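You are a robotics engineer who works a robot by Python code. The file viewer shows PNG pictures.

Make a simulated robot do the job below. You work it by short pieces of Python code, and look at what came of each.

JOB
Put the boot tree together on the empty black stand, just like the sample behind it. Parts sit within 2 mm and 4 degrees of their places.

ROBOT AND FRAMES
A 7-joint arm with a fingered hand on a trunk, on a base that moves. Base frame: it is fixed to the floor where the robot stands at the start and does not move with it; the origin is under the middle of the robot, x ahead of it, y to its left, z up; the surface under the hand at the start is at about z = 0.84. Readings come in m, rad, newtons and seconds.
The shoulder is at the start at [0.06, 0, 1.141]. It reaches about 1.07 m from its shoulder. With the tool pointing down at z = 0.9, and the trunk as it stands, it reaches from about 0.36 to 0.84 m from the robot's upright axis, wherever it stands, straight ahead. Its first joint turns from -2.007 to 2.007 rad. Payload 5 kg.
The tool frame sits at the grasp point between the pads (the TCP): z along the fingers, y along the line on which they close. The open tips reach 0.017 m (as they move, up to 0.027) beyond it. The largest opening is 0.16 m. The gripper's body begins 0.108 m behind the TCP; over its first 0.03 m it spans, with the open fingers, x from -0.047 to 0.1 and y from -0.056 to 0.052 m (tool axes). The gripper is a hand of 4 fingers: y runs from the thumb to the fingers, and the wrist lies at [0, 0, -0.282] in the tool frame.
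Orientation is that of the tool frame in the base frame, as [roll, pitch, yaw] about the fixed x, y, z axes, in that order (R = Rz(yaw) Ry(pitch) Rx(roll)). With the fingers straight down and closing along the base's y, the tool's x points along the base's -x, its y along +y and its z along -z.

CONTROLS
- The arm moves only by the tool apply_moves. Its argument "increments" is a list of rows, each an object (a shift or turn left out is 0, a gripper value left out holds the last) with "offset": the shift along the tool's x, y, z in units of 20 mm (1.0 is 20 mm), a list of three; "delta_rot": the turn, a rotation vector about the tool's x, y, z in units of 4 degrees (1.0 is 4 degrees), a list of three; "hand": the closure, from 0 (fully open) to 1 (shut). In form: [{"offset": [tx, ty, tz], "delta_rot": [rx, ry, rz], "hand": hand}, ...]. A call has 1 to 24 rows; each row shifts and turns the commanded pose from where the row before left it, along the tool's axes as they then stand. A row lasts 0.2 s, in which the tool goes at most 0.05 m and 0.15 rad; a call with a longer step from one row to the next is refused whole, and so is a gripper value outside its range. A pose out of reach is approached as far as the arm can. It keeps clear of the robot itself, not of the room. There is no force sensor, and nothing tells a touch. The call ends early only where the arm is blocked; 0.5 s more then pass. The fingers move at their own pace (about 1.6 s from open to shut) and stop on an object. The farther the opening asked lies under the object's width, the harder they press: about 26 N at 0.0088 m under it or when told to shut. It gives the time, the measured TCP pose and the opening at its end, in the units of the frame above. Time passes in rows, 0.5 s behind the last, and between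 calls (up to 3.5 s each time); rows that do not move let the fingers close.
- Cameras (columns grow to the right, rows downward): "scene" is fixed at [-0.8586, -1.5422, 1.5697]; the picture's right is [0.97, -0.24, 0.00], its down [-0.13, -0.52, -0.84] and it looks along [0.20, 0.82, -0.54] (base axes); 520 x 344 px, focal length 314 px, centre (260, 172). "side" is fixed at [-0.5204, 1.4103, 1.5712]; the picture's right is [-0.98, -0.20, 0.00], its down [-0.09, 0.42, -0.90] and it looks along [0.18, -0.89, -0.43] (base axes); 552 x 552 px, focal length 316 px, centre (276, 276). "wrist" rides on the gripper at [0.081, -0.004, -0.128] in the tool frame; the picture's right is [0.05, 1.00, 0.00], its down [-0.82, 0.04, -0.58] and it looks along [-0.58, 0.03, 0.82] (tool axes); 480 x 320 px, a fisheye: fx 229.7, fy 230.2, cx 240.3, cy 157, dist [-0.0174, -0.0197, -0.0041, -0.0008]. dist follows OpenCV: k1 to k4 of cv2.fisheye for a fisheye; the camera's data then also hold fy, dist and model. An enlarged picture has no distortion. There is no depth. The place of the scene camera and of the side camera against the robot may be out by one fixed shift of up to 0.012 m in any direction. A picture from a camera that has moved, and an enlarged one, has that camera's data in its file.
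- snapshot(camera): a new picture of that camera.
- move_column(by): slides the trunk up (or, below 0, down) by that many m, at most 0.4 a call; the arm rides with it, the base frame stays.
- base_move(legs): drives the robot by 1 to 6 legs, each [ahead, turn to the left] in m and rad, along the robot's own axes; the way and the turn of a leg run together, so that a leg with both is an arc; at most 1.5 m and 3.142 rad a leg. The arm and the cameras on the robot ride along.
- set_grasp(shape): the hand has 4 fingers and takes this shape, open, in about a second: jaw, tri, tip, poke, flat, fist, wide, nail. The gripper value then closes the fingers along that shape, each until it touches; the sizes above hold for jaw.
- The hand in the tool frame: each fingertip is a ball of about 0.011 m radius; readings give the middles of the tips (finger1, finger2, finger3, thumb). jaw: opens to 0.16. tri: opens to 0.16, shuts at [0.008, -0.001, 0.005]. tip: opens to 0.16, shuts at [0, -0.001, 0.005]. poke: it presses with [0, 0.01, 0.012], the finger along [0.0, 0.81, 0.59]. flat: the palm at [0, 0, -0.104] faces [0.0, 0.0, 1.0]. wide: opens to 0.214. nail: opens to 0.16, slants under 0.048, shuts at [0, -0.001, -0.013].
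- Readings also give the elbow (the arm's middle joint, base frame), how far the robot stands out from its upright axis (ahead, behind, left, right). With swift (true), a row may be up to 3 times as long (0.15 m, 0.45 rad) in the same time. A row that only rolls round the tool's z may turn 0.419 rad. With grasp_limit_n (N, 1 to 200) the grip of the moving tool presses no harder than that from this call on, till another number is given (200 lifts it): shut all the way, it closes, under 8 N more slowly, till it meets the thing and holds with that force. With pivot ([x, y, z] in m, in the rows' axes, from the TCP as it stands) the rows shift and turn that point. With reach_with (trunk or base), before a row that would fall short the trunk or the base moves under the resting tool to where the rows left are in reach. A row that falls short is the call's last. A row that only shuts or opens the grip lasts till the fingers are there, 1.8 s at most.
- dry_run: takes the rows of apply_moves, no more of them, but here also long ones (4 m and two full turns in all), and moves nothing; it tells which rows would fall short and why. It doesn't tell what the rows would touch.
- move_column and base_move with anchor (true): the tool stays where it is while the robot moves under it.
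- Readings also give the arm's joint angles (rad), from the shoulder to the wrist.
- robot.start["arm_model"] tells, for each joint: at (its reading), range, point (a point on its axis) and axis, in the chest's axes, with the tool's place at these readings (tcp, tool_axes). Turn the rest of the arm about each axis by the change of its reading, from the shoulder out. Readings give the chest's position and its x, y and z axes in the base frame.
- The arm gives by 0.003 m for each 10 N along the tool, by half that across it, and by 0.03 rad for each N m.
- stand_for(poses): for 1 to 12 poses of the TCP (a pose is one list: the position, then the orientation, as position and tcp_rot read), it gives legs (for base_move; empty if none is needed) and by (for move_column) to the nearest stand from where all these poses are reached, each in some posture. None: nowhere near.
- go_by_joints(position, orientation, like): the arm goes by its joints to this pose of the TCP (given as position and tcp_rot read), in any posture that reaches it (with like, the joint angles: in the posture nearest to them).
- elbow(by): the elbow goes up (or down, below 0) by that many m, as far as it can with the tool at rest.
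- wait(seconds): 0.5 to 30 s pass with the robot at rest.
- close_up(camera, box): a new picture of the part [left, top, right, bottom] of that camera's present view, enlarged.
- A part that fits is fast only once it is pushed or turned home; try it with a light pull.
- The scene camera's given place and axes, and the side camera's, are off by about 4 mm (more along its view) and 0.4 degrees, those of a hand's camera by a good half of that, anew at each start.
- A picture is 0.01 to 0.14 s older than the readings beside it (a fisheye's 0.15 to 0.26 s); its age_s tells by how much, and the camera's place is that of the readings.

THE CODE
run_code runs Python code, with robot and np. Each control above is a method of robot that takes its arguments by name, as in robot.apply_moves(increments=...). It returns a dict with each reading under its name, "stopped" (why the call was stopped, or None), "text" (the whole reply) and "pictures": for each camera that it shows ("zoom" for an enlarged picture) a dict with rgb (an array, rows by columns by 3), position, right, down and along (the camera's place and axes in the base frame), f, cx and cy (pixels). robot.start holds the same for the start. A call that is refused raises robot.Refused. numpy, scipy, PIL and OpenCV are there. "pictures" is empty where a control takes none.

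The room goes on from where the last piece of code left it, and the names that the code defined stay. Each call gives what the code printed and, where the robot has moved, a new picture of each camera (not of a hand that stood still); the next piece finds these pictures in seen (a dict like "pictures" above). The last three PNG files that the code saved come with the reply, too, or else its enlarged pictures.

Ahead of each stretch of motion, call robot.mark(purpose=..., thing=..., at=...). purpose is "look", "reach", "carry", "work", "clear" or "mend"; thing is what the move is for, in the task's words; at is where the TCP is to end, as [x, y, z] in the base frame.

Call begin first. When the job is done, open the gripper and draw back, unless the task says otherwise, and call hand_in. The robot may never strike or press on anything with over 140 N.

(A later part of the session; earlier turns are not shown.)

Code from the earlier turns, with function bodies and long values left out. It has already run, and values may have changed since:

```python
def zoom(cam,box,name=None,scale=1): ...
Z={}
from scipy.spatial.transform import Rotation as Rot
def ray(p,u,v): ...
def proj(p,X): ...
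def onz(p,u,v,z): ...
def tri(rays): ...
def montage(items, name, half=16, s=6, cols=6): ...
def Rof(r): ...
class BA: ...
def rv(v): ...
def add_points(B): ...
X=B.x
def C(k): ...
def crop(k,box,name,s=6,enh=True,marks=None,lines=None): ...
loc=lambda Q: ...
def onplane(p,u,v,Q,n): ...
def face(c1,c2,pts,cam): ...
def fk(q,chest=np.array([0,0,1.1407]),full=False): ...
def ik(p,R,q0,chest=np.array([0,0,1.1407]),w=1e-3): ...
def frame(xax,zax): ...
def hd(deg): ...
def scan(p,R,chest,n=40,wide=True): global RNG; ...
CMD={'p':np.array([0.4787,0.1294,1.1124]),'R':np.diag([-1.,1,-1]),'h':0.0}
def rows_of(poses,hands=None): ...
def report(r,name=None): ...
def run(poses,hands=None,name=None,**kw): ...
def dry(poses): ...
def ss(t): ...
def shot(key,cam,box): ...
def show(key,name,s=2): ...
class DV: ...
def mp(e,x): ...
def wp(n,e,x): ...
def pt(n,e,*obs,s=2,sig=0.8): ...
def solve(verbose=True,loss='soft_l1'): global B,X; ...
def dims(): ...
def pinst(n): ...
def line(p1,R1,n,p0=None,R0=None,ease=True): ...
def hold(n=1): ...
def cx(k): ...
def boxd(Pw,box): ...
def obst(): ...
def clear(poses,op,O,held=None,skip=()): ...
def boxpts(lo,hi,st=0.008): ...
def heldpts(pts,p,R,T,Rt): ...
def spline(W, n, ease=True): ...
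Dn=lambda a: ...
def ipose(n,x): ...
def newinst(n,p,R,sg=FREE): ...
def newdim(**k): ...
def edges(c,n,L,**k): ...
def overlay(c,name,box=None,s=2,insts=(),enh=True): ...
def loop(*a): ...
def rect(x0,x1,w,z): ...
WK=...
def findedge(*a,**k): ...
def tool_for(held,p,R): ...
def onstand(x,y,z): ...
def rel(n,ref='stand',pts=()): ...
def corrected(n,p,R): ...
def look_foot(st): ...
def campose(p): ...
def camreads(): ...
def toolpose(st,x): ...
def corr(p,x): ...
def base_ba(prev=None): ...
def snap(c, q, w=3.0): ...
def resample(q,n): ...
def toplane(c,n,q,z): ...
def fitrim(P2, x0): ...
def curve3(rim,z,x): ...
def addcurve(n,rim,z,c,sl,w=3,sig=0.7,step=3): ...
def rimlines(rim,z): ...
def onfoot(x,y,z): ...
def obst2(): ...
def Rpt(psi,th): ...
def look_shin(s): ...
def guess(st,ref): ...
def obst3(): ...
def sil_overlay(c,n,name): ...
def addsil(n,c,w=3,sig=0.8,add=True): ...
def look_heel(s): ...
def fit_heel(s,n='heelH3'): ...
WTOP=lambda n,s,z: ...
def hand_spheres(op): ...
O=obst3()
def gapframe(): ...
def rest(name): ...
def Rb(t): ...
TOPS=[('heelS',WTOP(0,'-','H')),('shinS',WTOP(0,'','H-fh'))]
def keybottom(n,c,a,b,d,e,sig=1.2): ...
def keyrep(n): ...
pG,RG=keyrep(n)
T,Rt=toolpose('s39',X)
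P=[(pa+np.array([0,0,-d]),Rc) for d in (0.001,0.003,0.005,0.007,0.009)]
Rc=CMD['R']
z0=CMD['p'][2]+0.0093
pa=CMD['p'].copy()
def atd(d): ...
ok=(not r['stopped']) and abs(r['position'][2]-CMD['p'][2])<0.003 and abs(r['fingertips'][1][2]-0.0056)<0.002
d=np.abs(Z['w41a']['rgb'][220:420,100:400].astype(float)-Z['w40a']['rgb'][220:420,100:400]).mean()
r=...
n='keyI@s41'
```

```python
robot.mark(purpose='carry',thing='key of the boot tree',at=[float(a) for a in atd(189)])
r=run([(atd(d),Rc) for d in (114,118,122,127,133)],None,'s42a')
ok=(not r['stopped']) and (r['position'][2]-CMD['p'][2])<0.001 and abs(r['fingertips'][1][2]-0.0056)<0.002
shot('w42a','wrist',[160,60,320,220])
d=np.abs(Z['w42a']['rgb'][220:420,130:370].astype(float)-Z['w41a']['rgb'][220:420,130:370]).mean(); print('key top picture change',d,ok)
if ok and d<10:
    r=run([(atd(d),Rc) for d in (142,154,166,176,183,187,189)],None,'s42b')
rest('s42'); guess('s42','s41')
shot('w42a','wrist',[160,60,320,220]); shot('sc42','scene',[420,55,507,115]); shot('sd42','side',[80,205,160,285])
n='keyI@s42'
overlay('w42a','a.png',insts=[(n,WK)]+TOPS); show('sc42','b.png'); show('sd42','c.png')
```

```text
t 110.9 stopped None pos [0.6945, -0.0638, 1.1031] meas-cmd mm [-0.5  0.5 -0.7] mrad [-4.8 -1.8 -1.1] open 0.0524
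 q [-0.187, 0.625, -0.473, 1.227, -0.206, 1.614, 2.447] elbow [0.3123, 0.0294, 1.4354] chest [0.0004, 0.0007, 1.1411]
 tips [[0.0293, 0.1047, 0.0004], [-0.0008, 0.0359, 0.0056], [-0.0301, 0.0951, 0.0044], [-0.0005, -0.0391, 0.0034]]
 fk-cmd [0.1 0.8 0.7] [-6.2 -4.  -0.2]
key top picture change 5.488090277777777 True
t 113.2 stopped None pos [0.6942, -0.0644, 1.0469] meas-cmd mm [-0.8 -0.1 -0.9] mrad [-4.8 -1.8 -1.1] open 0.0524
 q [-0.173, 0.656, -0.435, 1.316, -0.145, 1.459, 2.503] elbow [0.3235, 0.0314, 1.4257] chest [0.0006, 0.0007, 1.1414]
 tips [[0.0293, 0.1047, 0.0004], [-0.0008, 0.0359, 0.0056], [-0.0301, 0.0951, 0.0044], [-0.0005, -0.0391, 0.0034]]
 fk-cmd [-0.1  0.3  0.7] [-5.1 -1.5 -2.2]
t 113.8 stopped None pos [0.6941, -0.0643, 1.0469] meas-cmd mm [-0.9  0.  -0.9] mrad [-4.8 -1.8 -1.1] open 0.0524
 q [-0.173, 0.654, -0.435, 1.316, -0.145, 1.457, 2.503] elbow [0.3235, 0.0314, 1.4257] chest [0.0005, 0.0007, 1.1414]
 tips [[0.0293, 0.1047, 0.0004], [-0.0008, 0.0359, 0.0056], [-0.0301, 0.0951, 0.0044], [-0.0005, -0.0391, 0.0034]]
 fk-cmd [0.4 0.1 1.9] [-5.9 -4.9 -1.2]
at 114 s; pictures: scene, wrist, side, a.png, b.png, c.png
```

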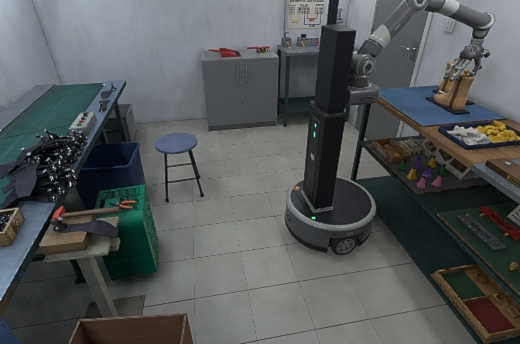

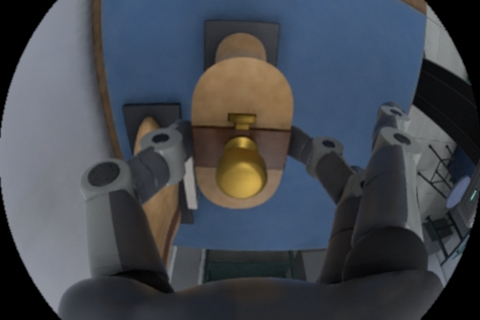

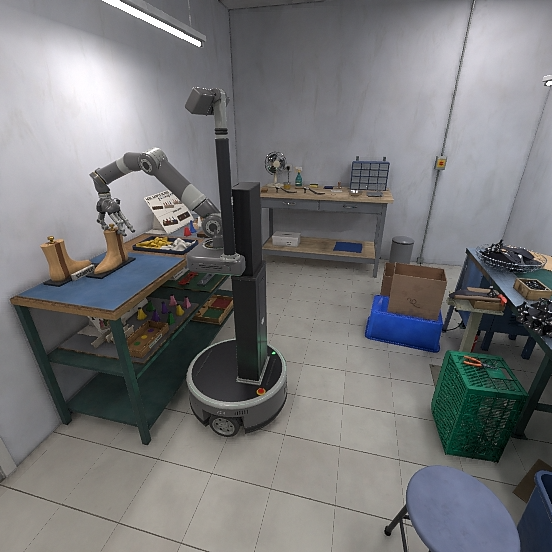

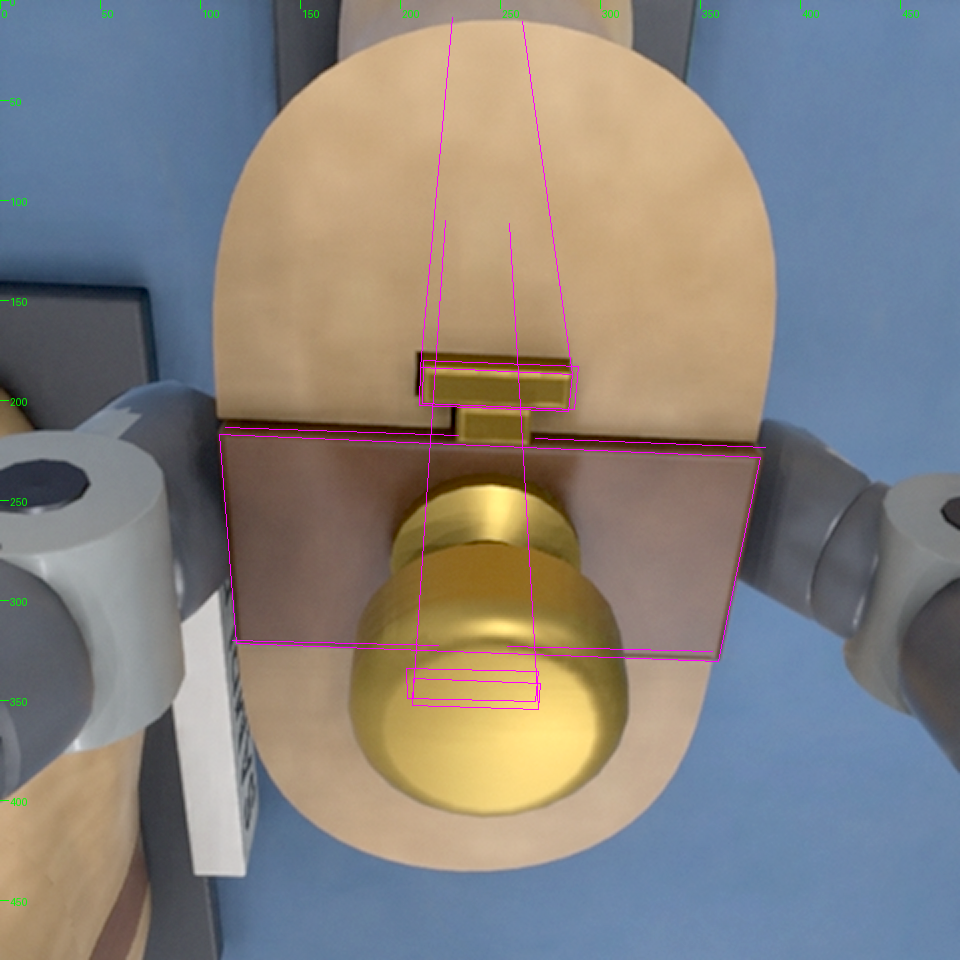

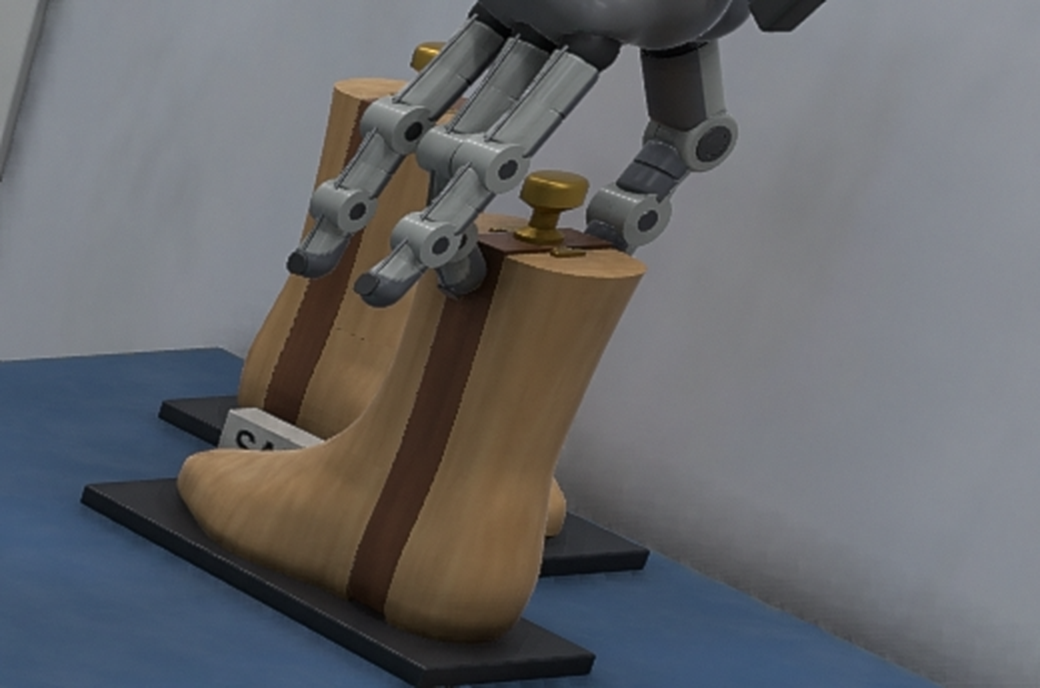

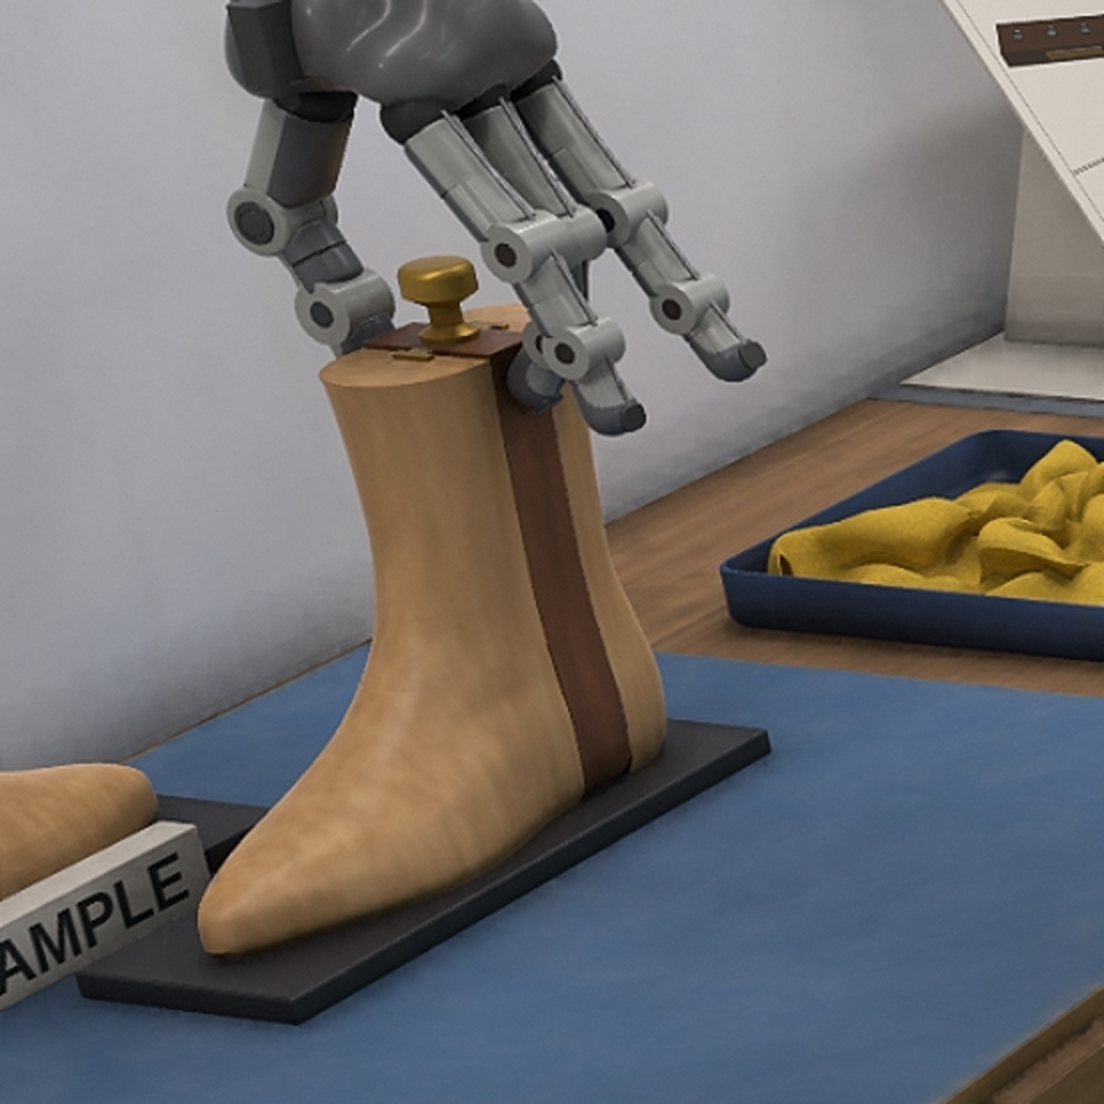

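```python
robot.mark(purpose='work',thing='key of the boot tree',at=[float(a) for a in atd(191)])
r=run([(atd(d),Rc) for d in (191,193,195,197)],None,'s43a')
rest('s43')
shot('w43a','wrist',[160,60,320,220]); shot('sc43','scene',[420,55,507,115]); shot('sd43','side',[80,205,160,285])
n='keyI@s43'
overlay('w43a','a.png',insts=[(n,WK[:12])]); show('sc43','b.png'); show('sd43','c.png')
```

```text
t 114.8 stopped None pos [0.6947, -0.0649, 1.0452] meas-cmd mm [-0.3 -0.6  5.4] mrad [-7.  -4.9  0.9] open 0.0526
 q [-0.173, 0.66, -0.435, 1.321, -0.138, 1.445, 2.505] elbow [0.3241, 0.0295, 1.4247] chest [-0.0002, 0.0008, 1.1416]
 tips [[0.0293, 0.1047, 0.0004], [-0.0008, 0.0359, 0.0056], [-0.0301, 0.0951, 0.0044], [0.0005, -0.0401, 0.004]]
 fk-cmd [-0.1 -0.2  4.6] [-6.4 -4.  -0.8]
t 115.3 stopped None pos [0.6946, -0.0649, 1.0452] meas-cmd mm [-0.4 -0.6  5.4] mrad [-8.  -4.8 -1.1] open 0.0526
 q [-0.173, 0.658, -0.435, 1.321, -0.138, 1.445, 2.505] elbow [0.3241, 0.0295, 1.4247] chest [-0.0002, 0.0008, 1.1414]
 tips [[0.0293, 0.1047, 0.0004], [-0.0008, 0.0359, 0.0056], [-0.0301, 0.0951, 0.0044], [0.0005, -0.0401, 0.004]]
 fk-cmd [ 0.1 -0.1  5.6] [-6.  -5.9 -0.9]
at 115 s; pictures: scene, wrist, side, a.png, b.png, c.png
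```

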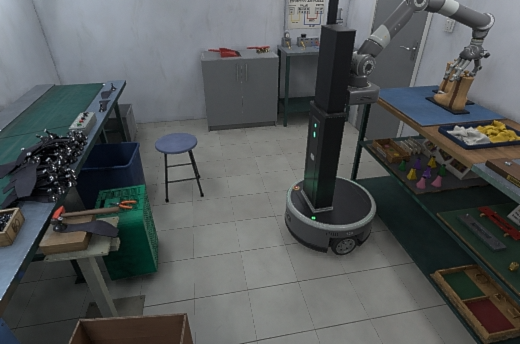

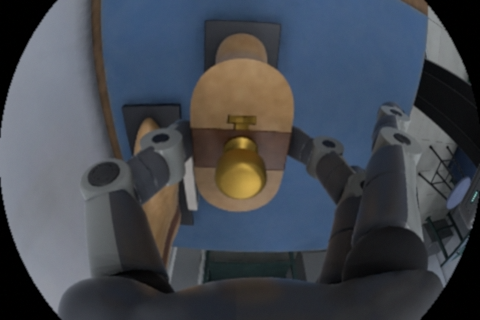

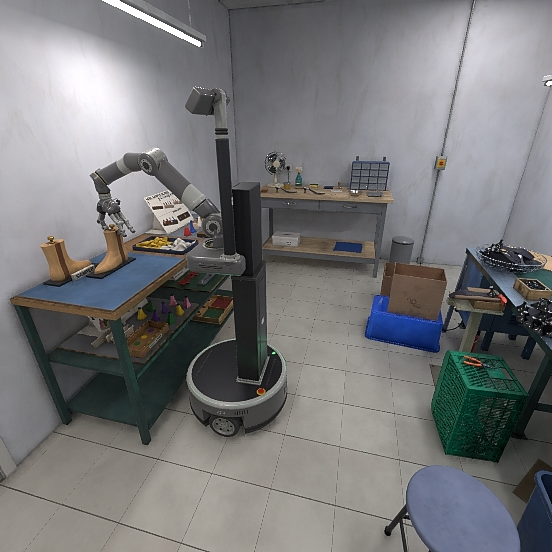

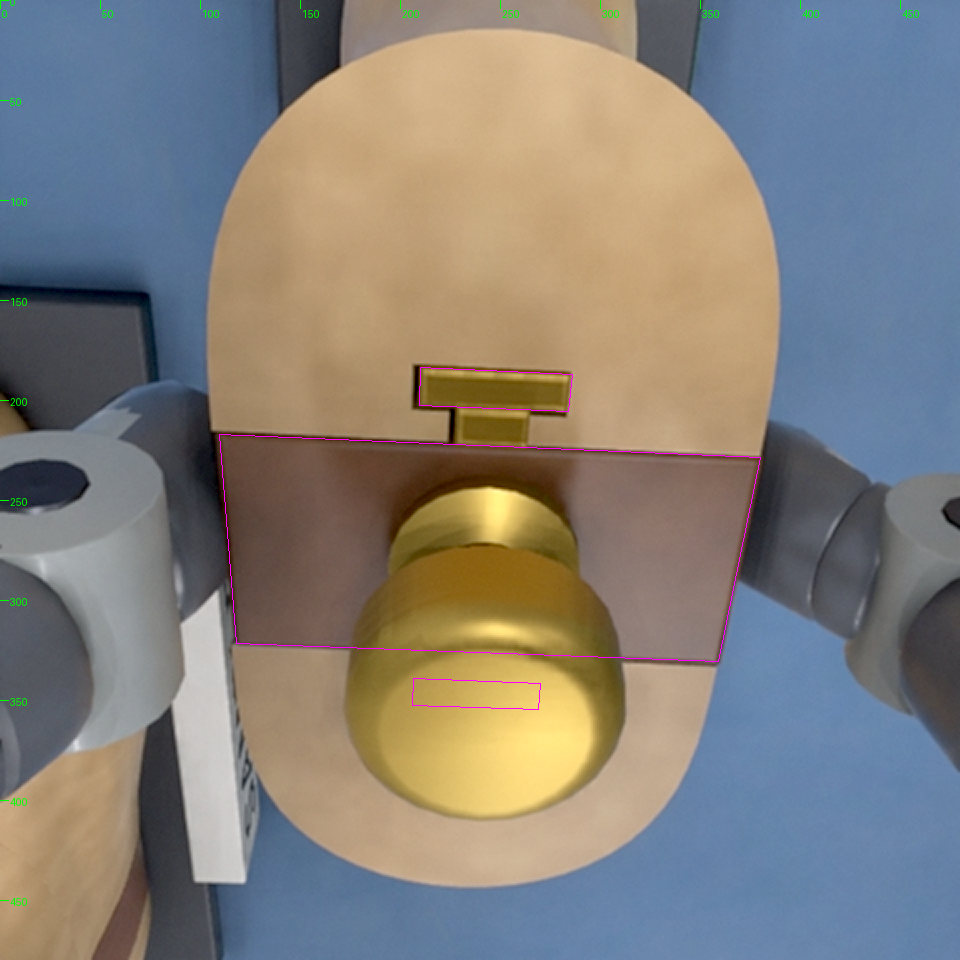

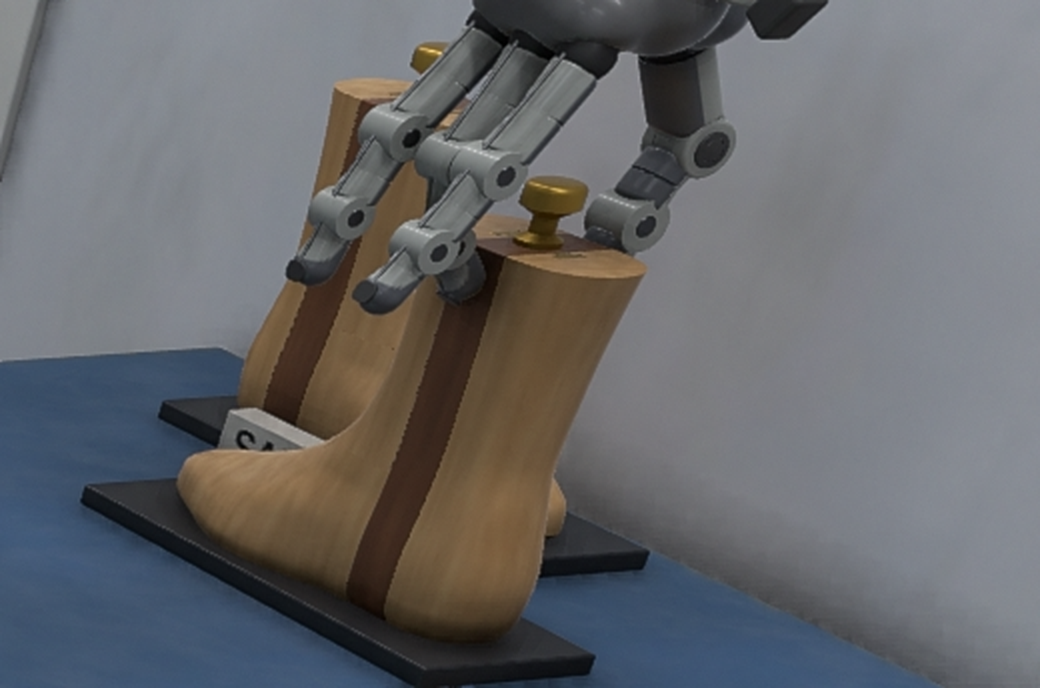

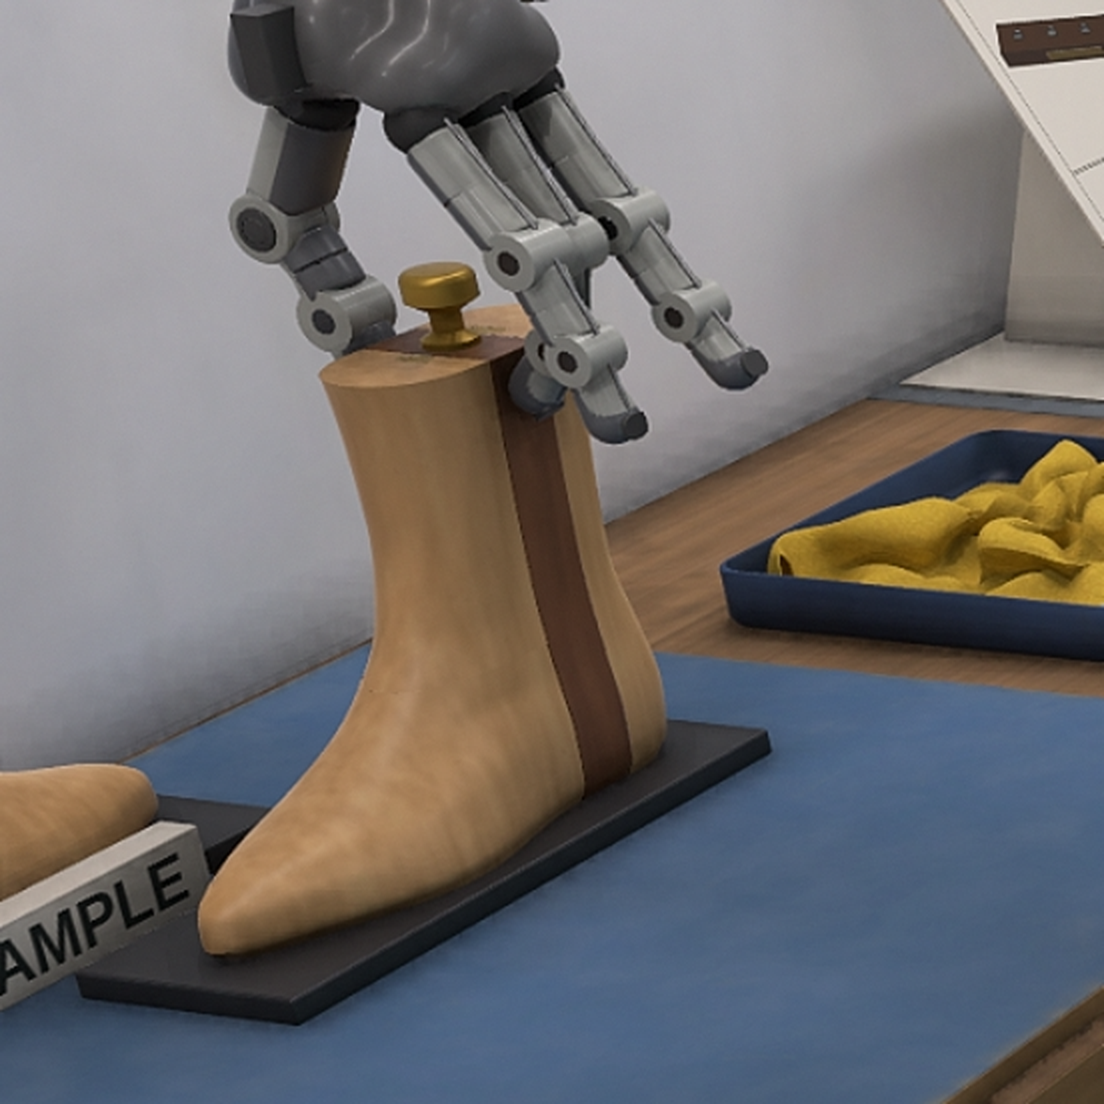

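```python
robot.mark(purpose='work',thing='key of the boot tree',at=[float(a) for a in atd(188.3)])
r=run([(atd(d),Rc) for d in (193,190,188.3)],None,'s44a')
rest('s44')
shot('w44a','wrist',[160,60,320,220]); shot('sc44','scene',[420,55,507,115]); shot('sd44','side',[80,205,160,285])
n='keyI@s44'
overlay('w44a','a.png',insts=[(n,WK[:12])]); show('sc44','b.png'); show('sd44','c.png')
```

```text
t 116.2 stopped None pos [0.6936, -0.0651, 1.0462] meas-cmd mm [-1.4 -0.8 -2.3] mrad [-4.8 -1.8 -1.1] open 0.0526
 q [-0.175, 0.653, -0.436, 1.321, -0.143, 1.454, 2.503] elbow [0.3217, 0.0283, 1.4252] chest [0.0004, 0.0007, 1.1413]
 tips [[0.0293, 0.1047, 0.0004], [-0.0008, 0.0359, 0.0056], [-0.0301, 0.0951, 0.0044], [0.0005, -0.0401, 0.004]]
 fk-cmd [-0.8  0.7 -0. ] [-5.3 -3.7 -0.4]
t 116.7 stopped None pos [0.6938, -0.0651, 1.0463] meas-cmd mm [-1.2 -0.8 -2.2] mrad [-4.8 -1.8 -1.1] open 0.0526
 q [-0.175, 0.653, -0.436, 1.321, -0.143, 1.456, 2.503] elbow [0.3217, 0.0283, 1.4252] chest [0.0005, 0.0007, 1.1414]
 tips [[0.0293, 0.1047, 0.0004], [-0.0008, 0.0359, 0.0056], [-0.0301, 0.0951, 0.0044], [0.0005, -0.0401, 0.004]]
 fk-cmd [-1.   1.   0.1] [-4.2 -2.4 -1.4]
at 117 s; pictures: scene, wrist, side, a.png, b.png, c.png
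```

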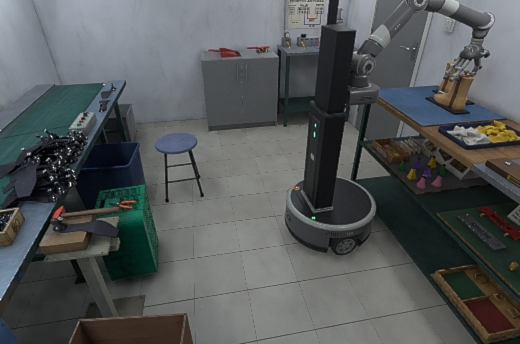

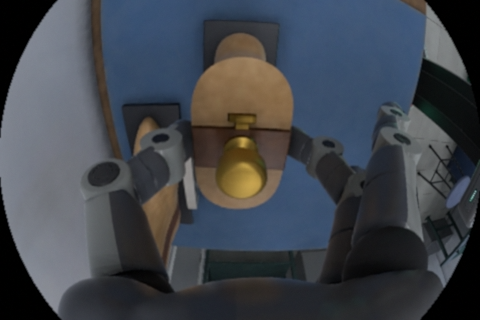

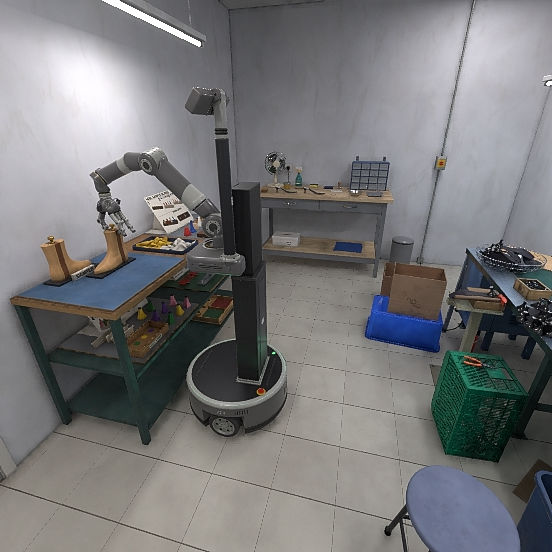

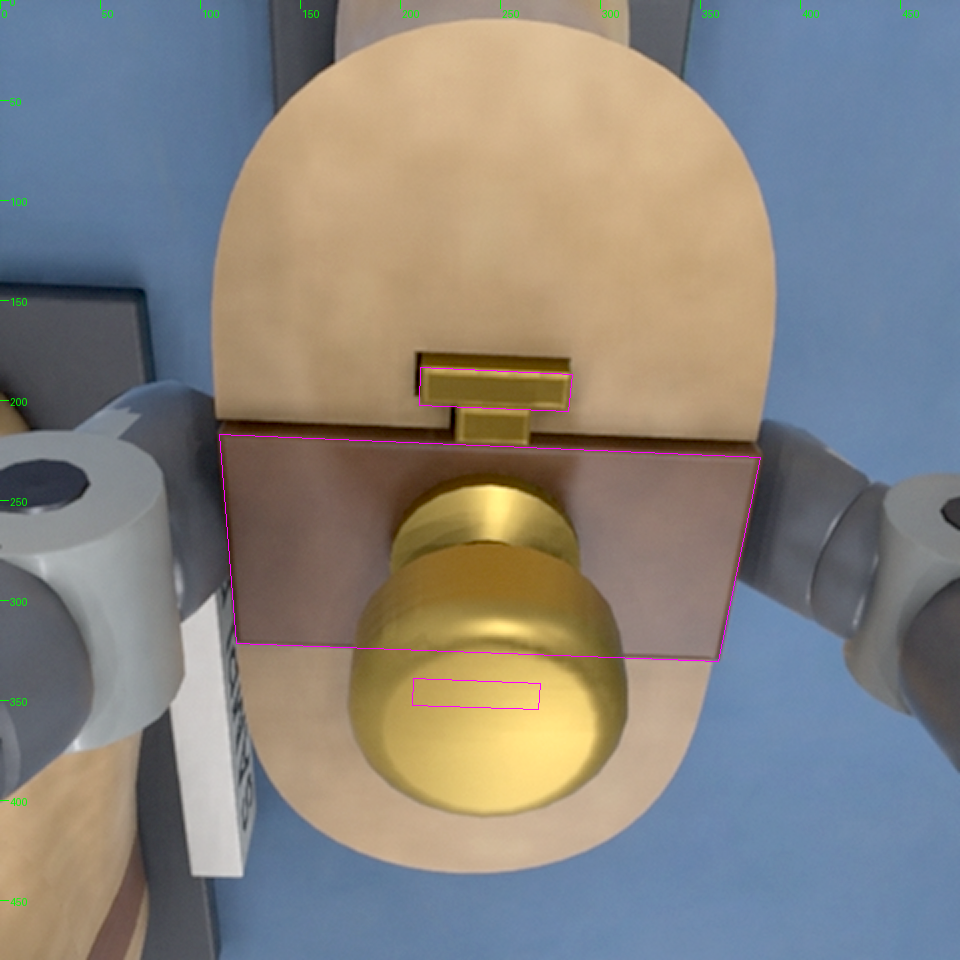

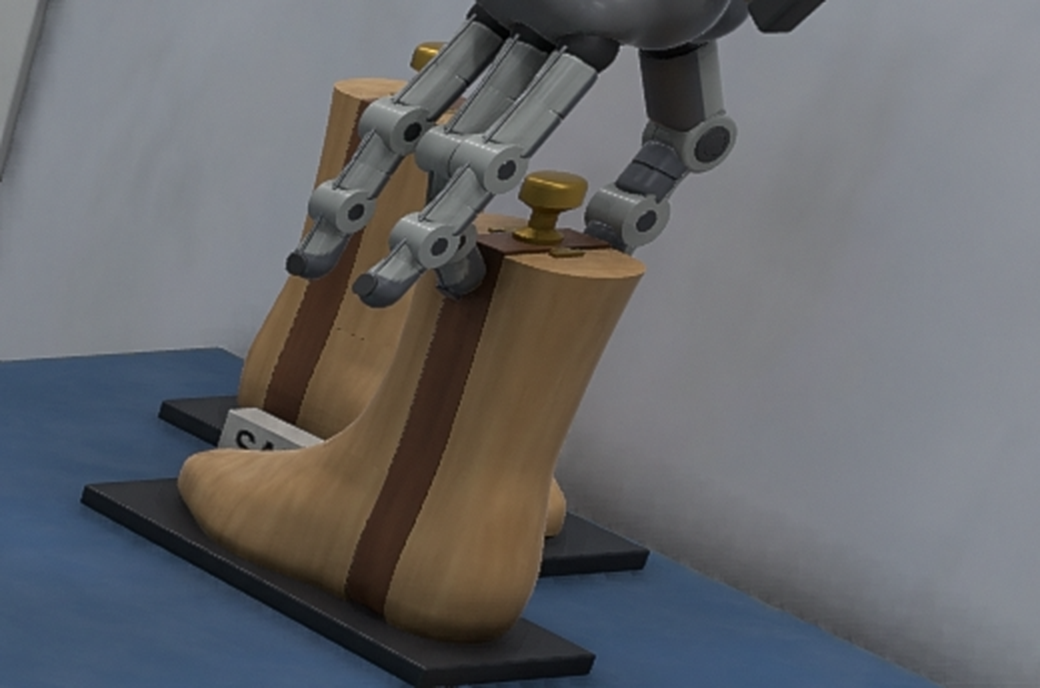

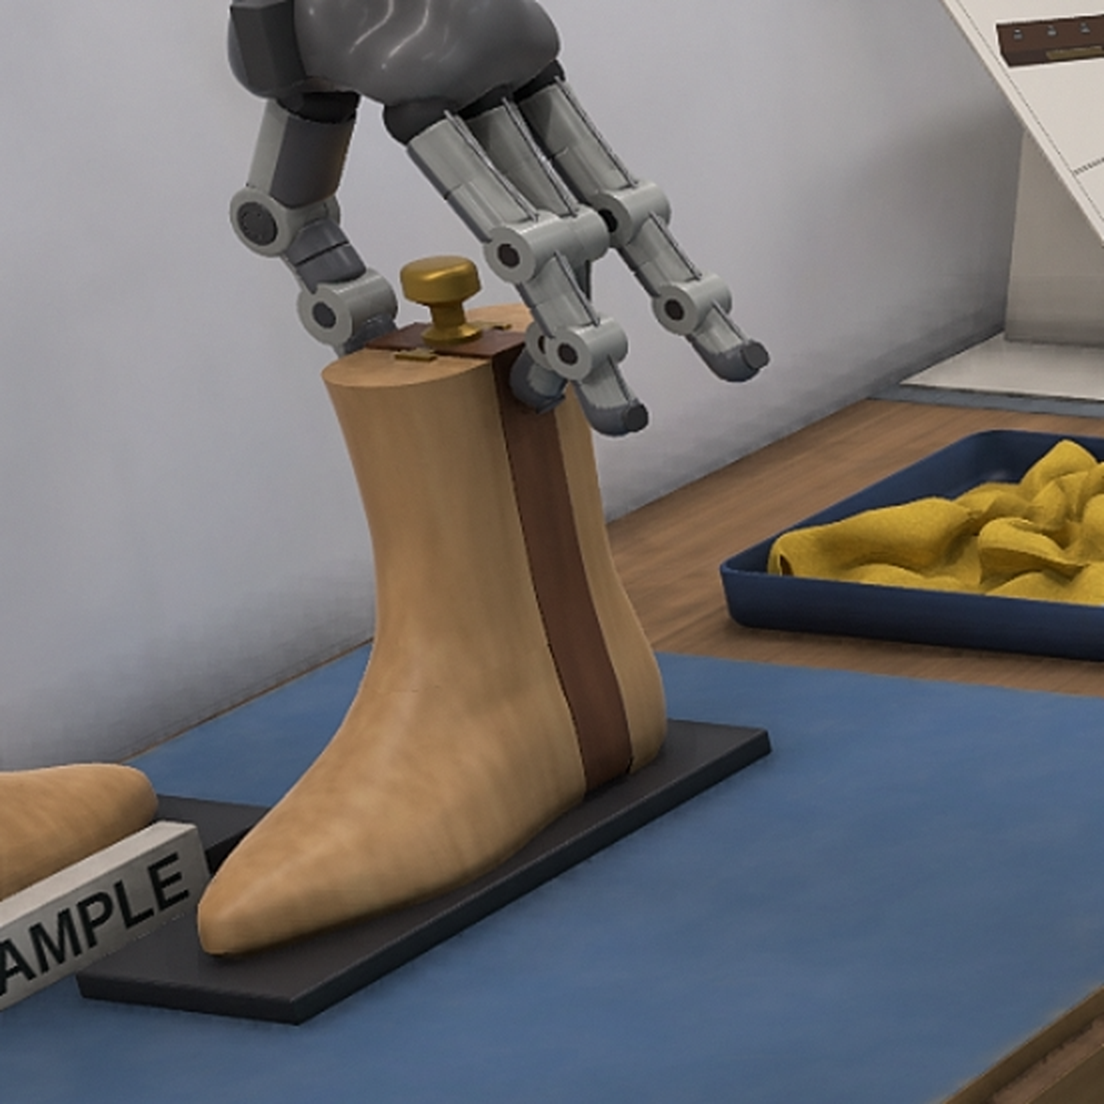

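```python
robot.mark(purpose='work',thing='key of the boot tree',at=[float(a) for a in atd(191)])
r=run([(atd(d),Rc) for d in (191,195,199,201,201)],None,'s45a')
shot('w45p','wrist',[160,60,320,220])
robot.mark(purpose='clear',thing='key of the boot tree',at=[float(a) for a in atd(191)])
r=run([(atd(d),Rc) for d in (196,192,192)],[None,None,0.5],'s45b')
rest('s45')
shot('w45a','wrist',[160,60,320,220]); shot('sc45','scene',[420,55,507,115]); shot('sd45','side',[80,205,160,285])
show('w45a','a.png'); show('sc45','b.png'); show('sd45','c.png')
```

```text
t 117.8 stopped None pos [0.6949, -0.065, 1.044] meas-cmd mm [-0.1 -0.7  8.2] mrad [-8.2 -8.8 -0.1] open 0.0528
 q [-0.175, 0.658, -0.436, 1.325, -0.134, 1.438, 2.506] elbow [0.3247, 0.0292, 1.428] chest [-0.0006, -0.0001, 1.1409]
 tips [[0.0293, 0.1047, 0.0004], [-0.0008, 0.0359, 0.0056], [-0.0301, 0.0951, 0.0044], [0.0005, -0.0401, 0.004]]
 fk-cmd [-0.1 -0.5  7.7] [-6.2 -7.9  0.4]
t 119.6 stopped None pos [0.6942, -0.0644, 1.044] meas-cmd mm [-0.8 -0.1 -0.8] mrad [-2.6  1.1 -2.1] open 0.0799
 q [-0.176, 0.658, -0.438, 1.323, -0.138, 1.45, 2.503] elbow [0.3247, 0.0292, 1.428] chest [-0.0001, -0.0006, 1.1411]
 tips [[0.0291, 0.1223, -0.0117], [-0.0007, 0.0499, 0.006], [-0.0304, 0.1232, -0.015], [0.0, -0.0528, 0.0037]]
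 fk-cmd [-1.4 -0.6 -0.1] [-4.7 -1.  -1.2]
t 120.1 stopped None pos [0.6943, -0.0645, 1.044] meas-cmd mm [-0.7 -0.2 -0.8] mrad [-2.6  1.1 -2.1] open 0.0798
 q [-0.176, 0.658, -0.438, 1.323, -0.138, 1.45, 2.503] elbow [0.3247, 0.0292, 1.428] chest [-0.0001, -0.0006, 1.1411]
 tips [[0.0301, 0.1244, -0.0152], [-0.0007, 0.0499, 0.006], [-0.0308, 0.1248, -0.0152], [0.0, -0.0528, 0.0037]]
 fk-cmd [-1.4 -0.6 -0.1] [-4.7 -1.  -1.2]
at 120 s; pictures: scene, wrist, side, a.png, b.png, c.png
```

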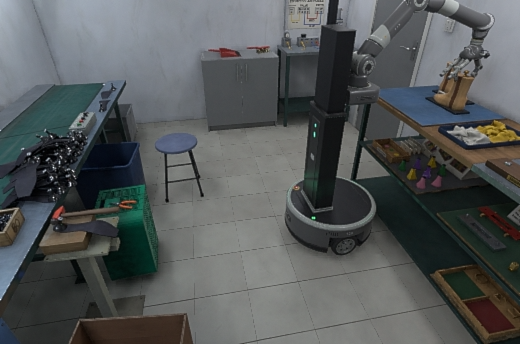

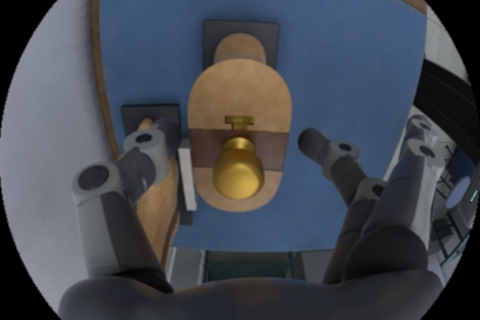

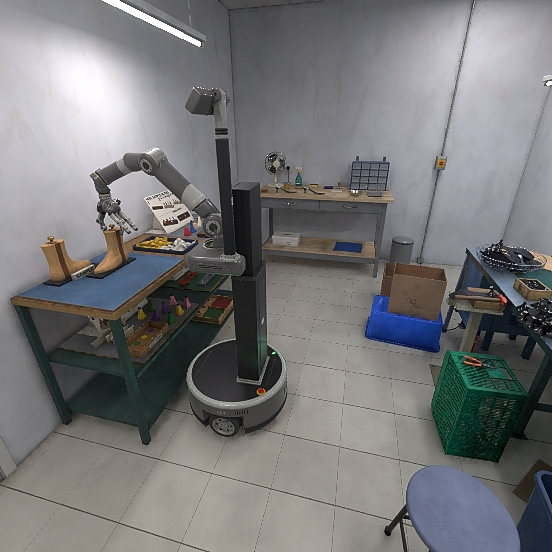

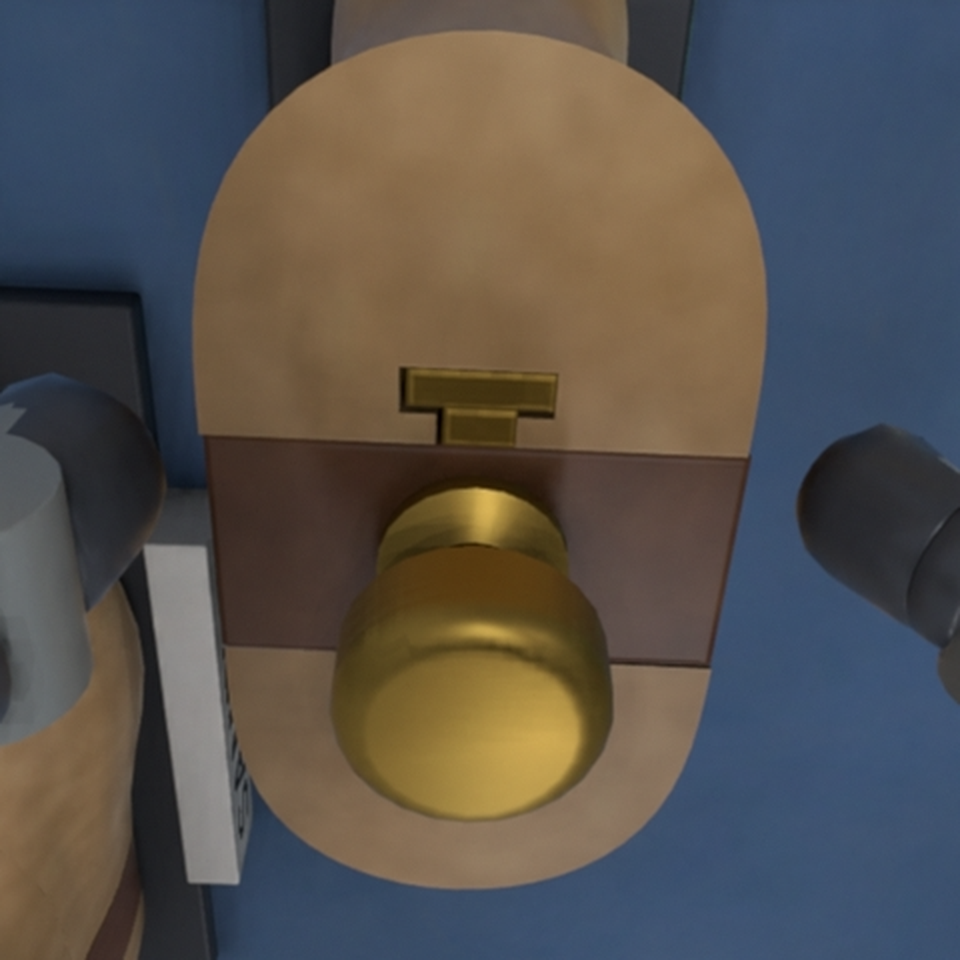

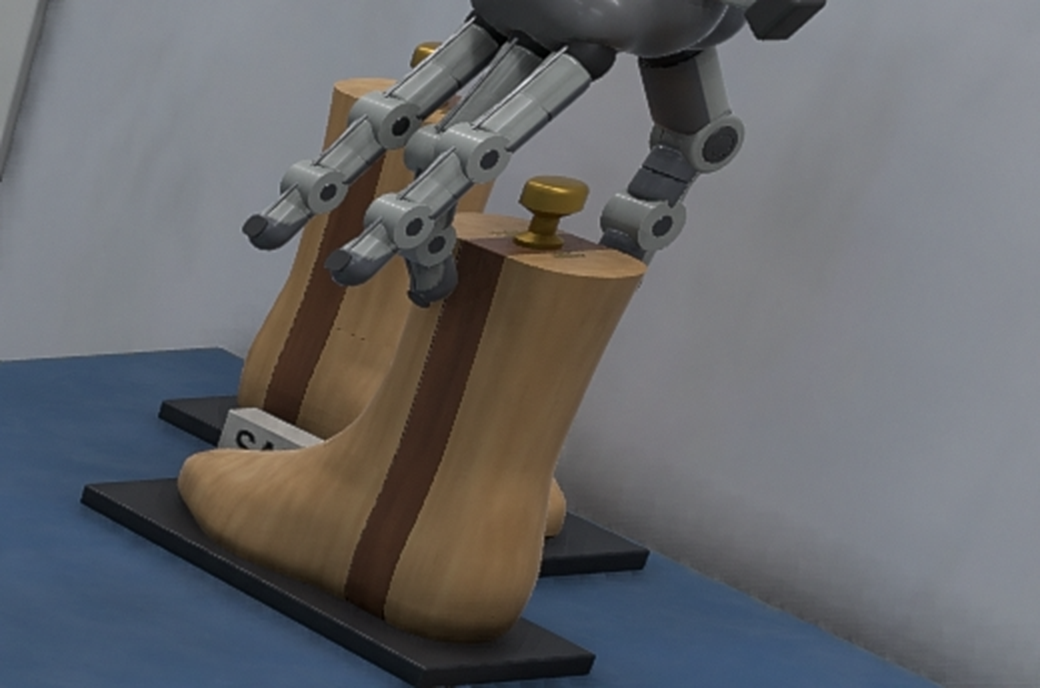

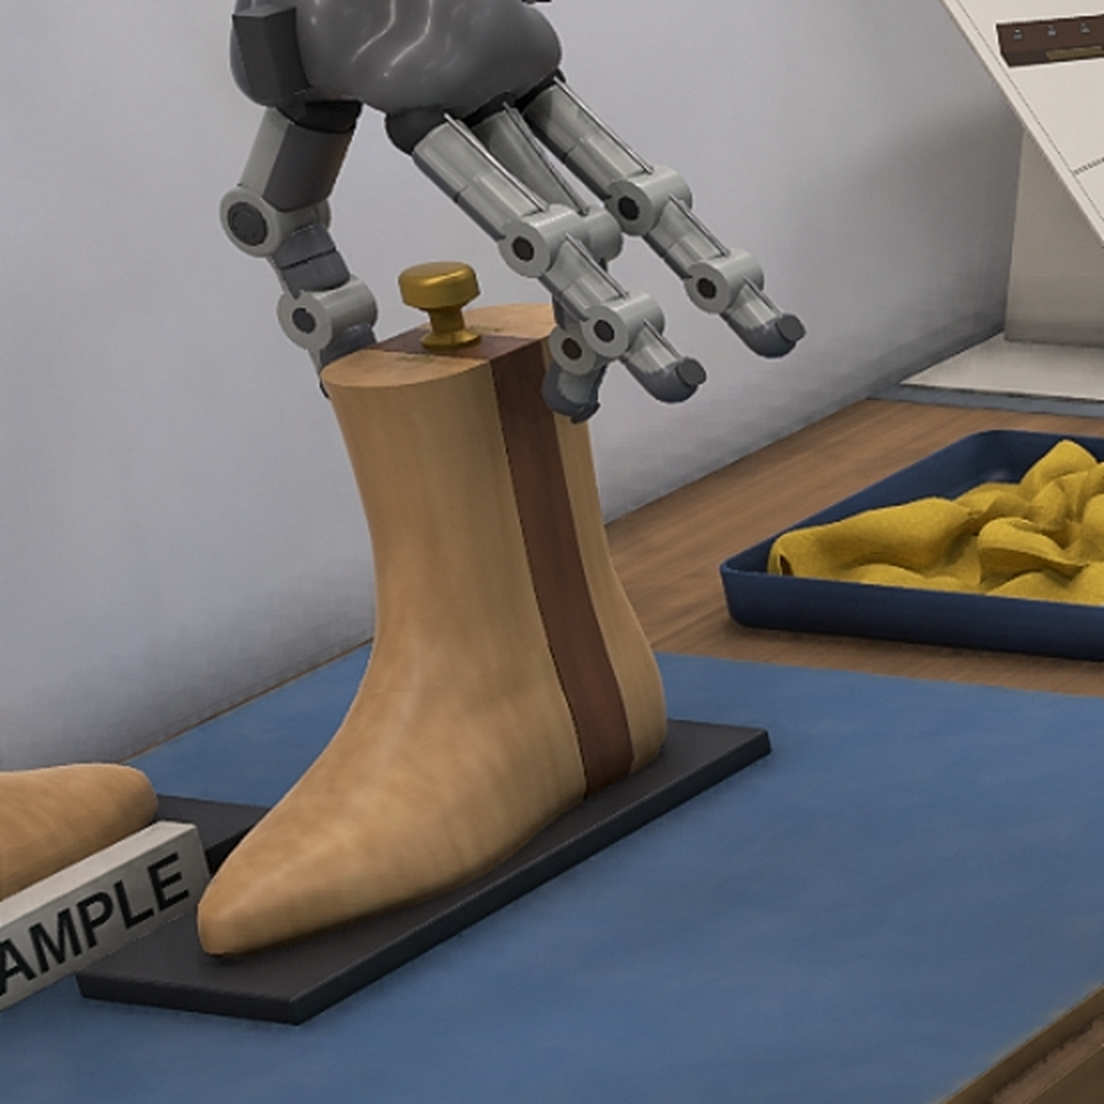

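```python
p0=CMD['p'].copy()
pe=np.array([0.62,-0.065,1.20])
P=spline([(1,p0+np.array([0,0,0.07]),Rc),(2.3,pe,Rc)],9)
O2=dict(O); O2.pop('key')
clear(P[:4],0.08,O2); clear(P,0.08,O2); 
for p,R in P: print((p*1000).round(0),end=' ')
robot.mark(purpose='clear',thing='key of the boot tree',at=[float(a) for a in pe])
r=run(P,[None,None,None,None,0.0,None,None,None,None],'s46a')
rest('s46')
shot('w46a','wrist',[110,40,290,220]); shot('sc46','scene',[420,52,507,115]); shot('sd46','side',[35,205,145,295])
show('w46a','a.png'); show('sc46','b.png'); show('sd46','c.png')
```

```text
hand-shinS 12@0; hand-heelS 14@0
hand-shinS 12@0; hand-heelS 14@0
[ 695.  -64. 1057.] [ 695.  -64. 1073.] [ 695.  -64. 1093.] [ 695.  -64. 1114.] [ 689.  -64. 1136.] [ 674.  -65. 1156.] [ 654.  -65. 1174.] [ 635.  -65. 1189.] [ 620.  -65. 1200.] t 122.4 stopped None pos [0.6177, -0.0644, 1.1994] meas-cmd mm [-2.3  0.6 -0.6] mrad [-4.  -5.1  0.9] open 0.16
 q [-0.25, 0.374, -0.503, 1.358, -0.363, 1.752, 2.412] elbow [0.234, 0.024, 1.4902] chest [0.0002, -0.0006, 1.1411]
 tips [[0.0301, 0.1244, -0.0152], [-0.0005, 0.0911, 0.0073], [-0.0308, 0.1248, -0.0152], [0.0005, -0.0936, 0.0047]]
 fk-cmd [-2.4 -0.2 -0.1] [-5.2 -2.2 -1. ]
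t 122.9 stopped None pos [0.6178, -0.0644, 1.1992] meas-cmd mm [-2.2  0.6 -0.8] mrad [-4.7  0.2 -2.1] open 0.16
 q [-0.248, 0.377, -0.503, 1.354, -0.365, 1.756, 2.41] elbow [0.2348, 0.0225, 1.4903] chest [-0.0001, -0.0006, 1.1411]
 tips [[0.0301, 0.1244, -0.0152], [-0.0005, 0.0911, 0.0073], [-0.0308, 0.1248, -0.0152], [0.0005, -0.0936, 0.0047]]
 fk-cmd [-2.3 -1.1 -0.1] [-6.3 -0.2 -2.1]
at 123 s; pictures: scene, wrist, side, a.png, b.png, c.png
```

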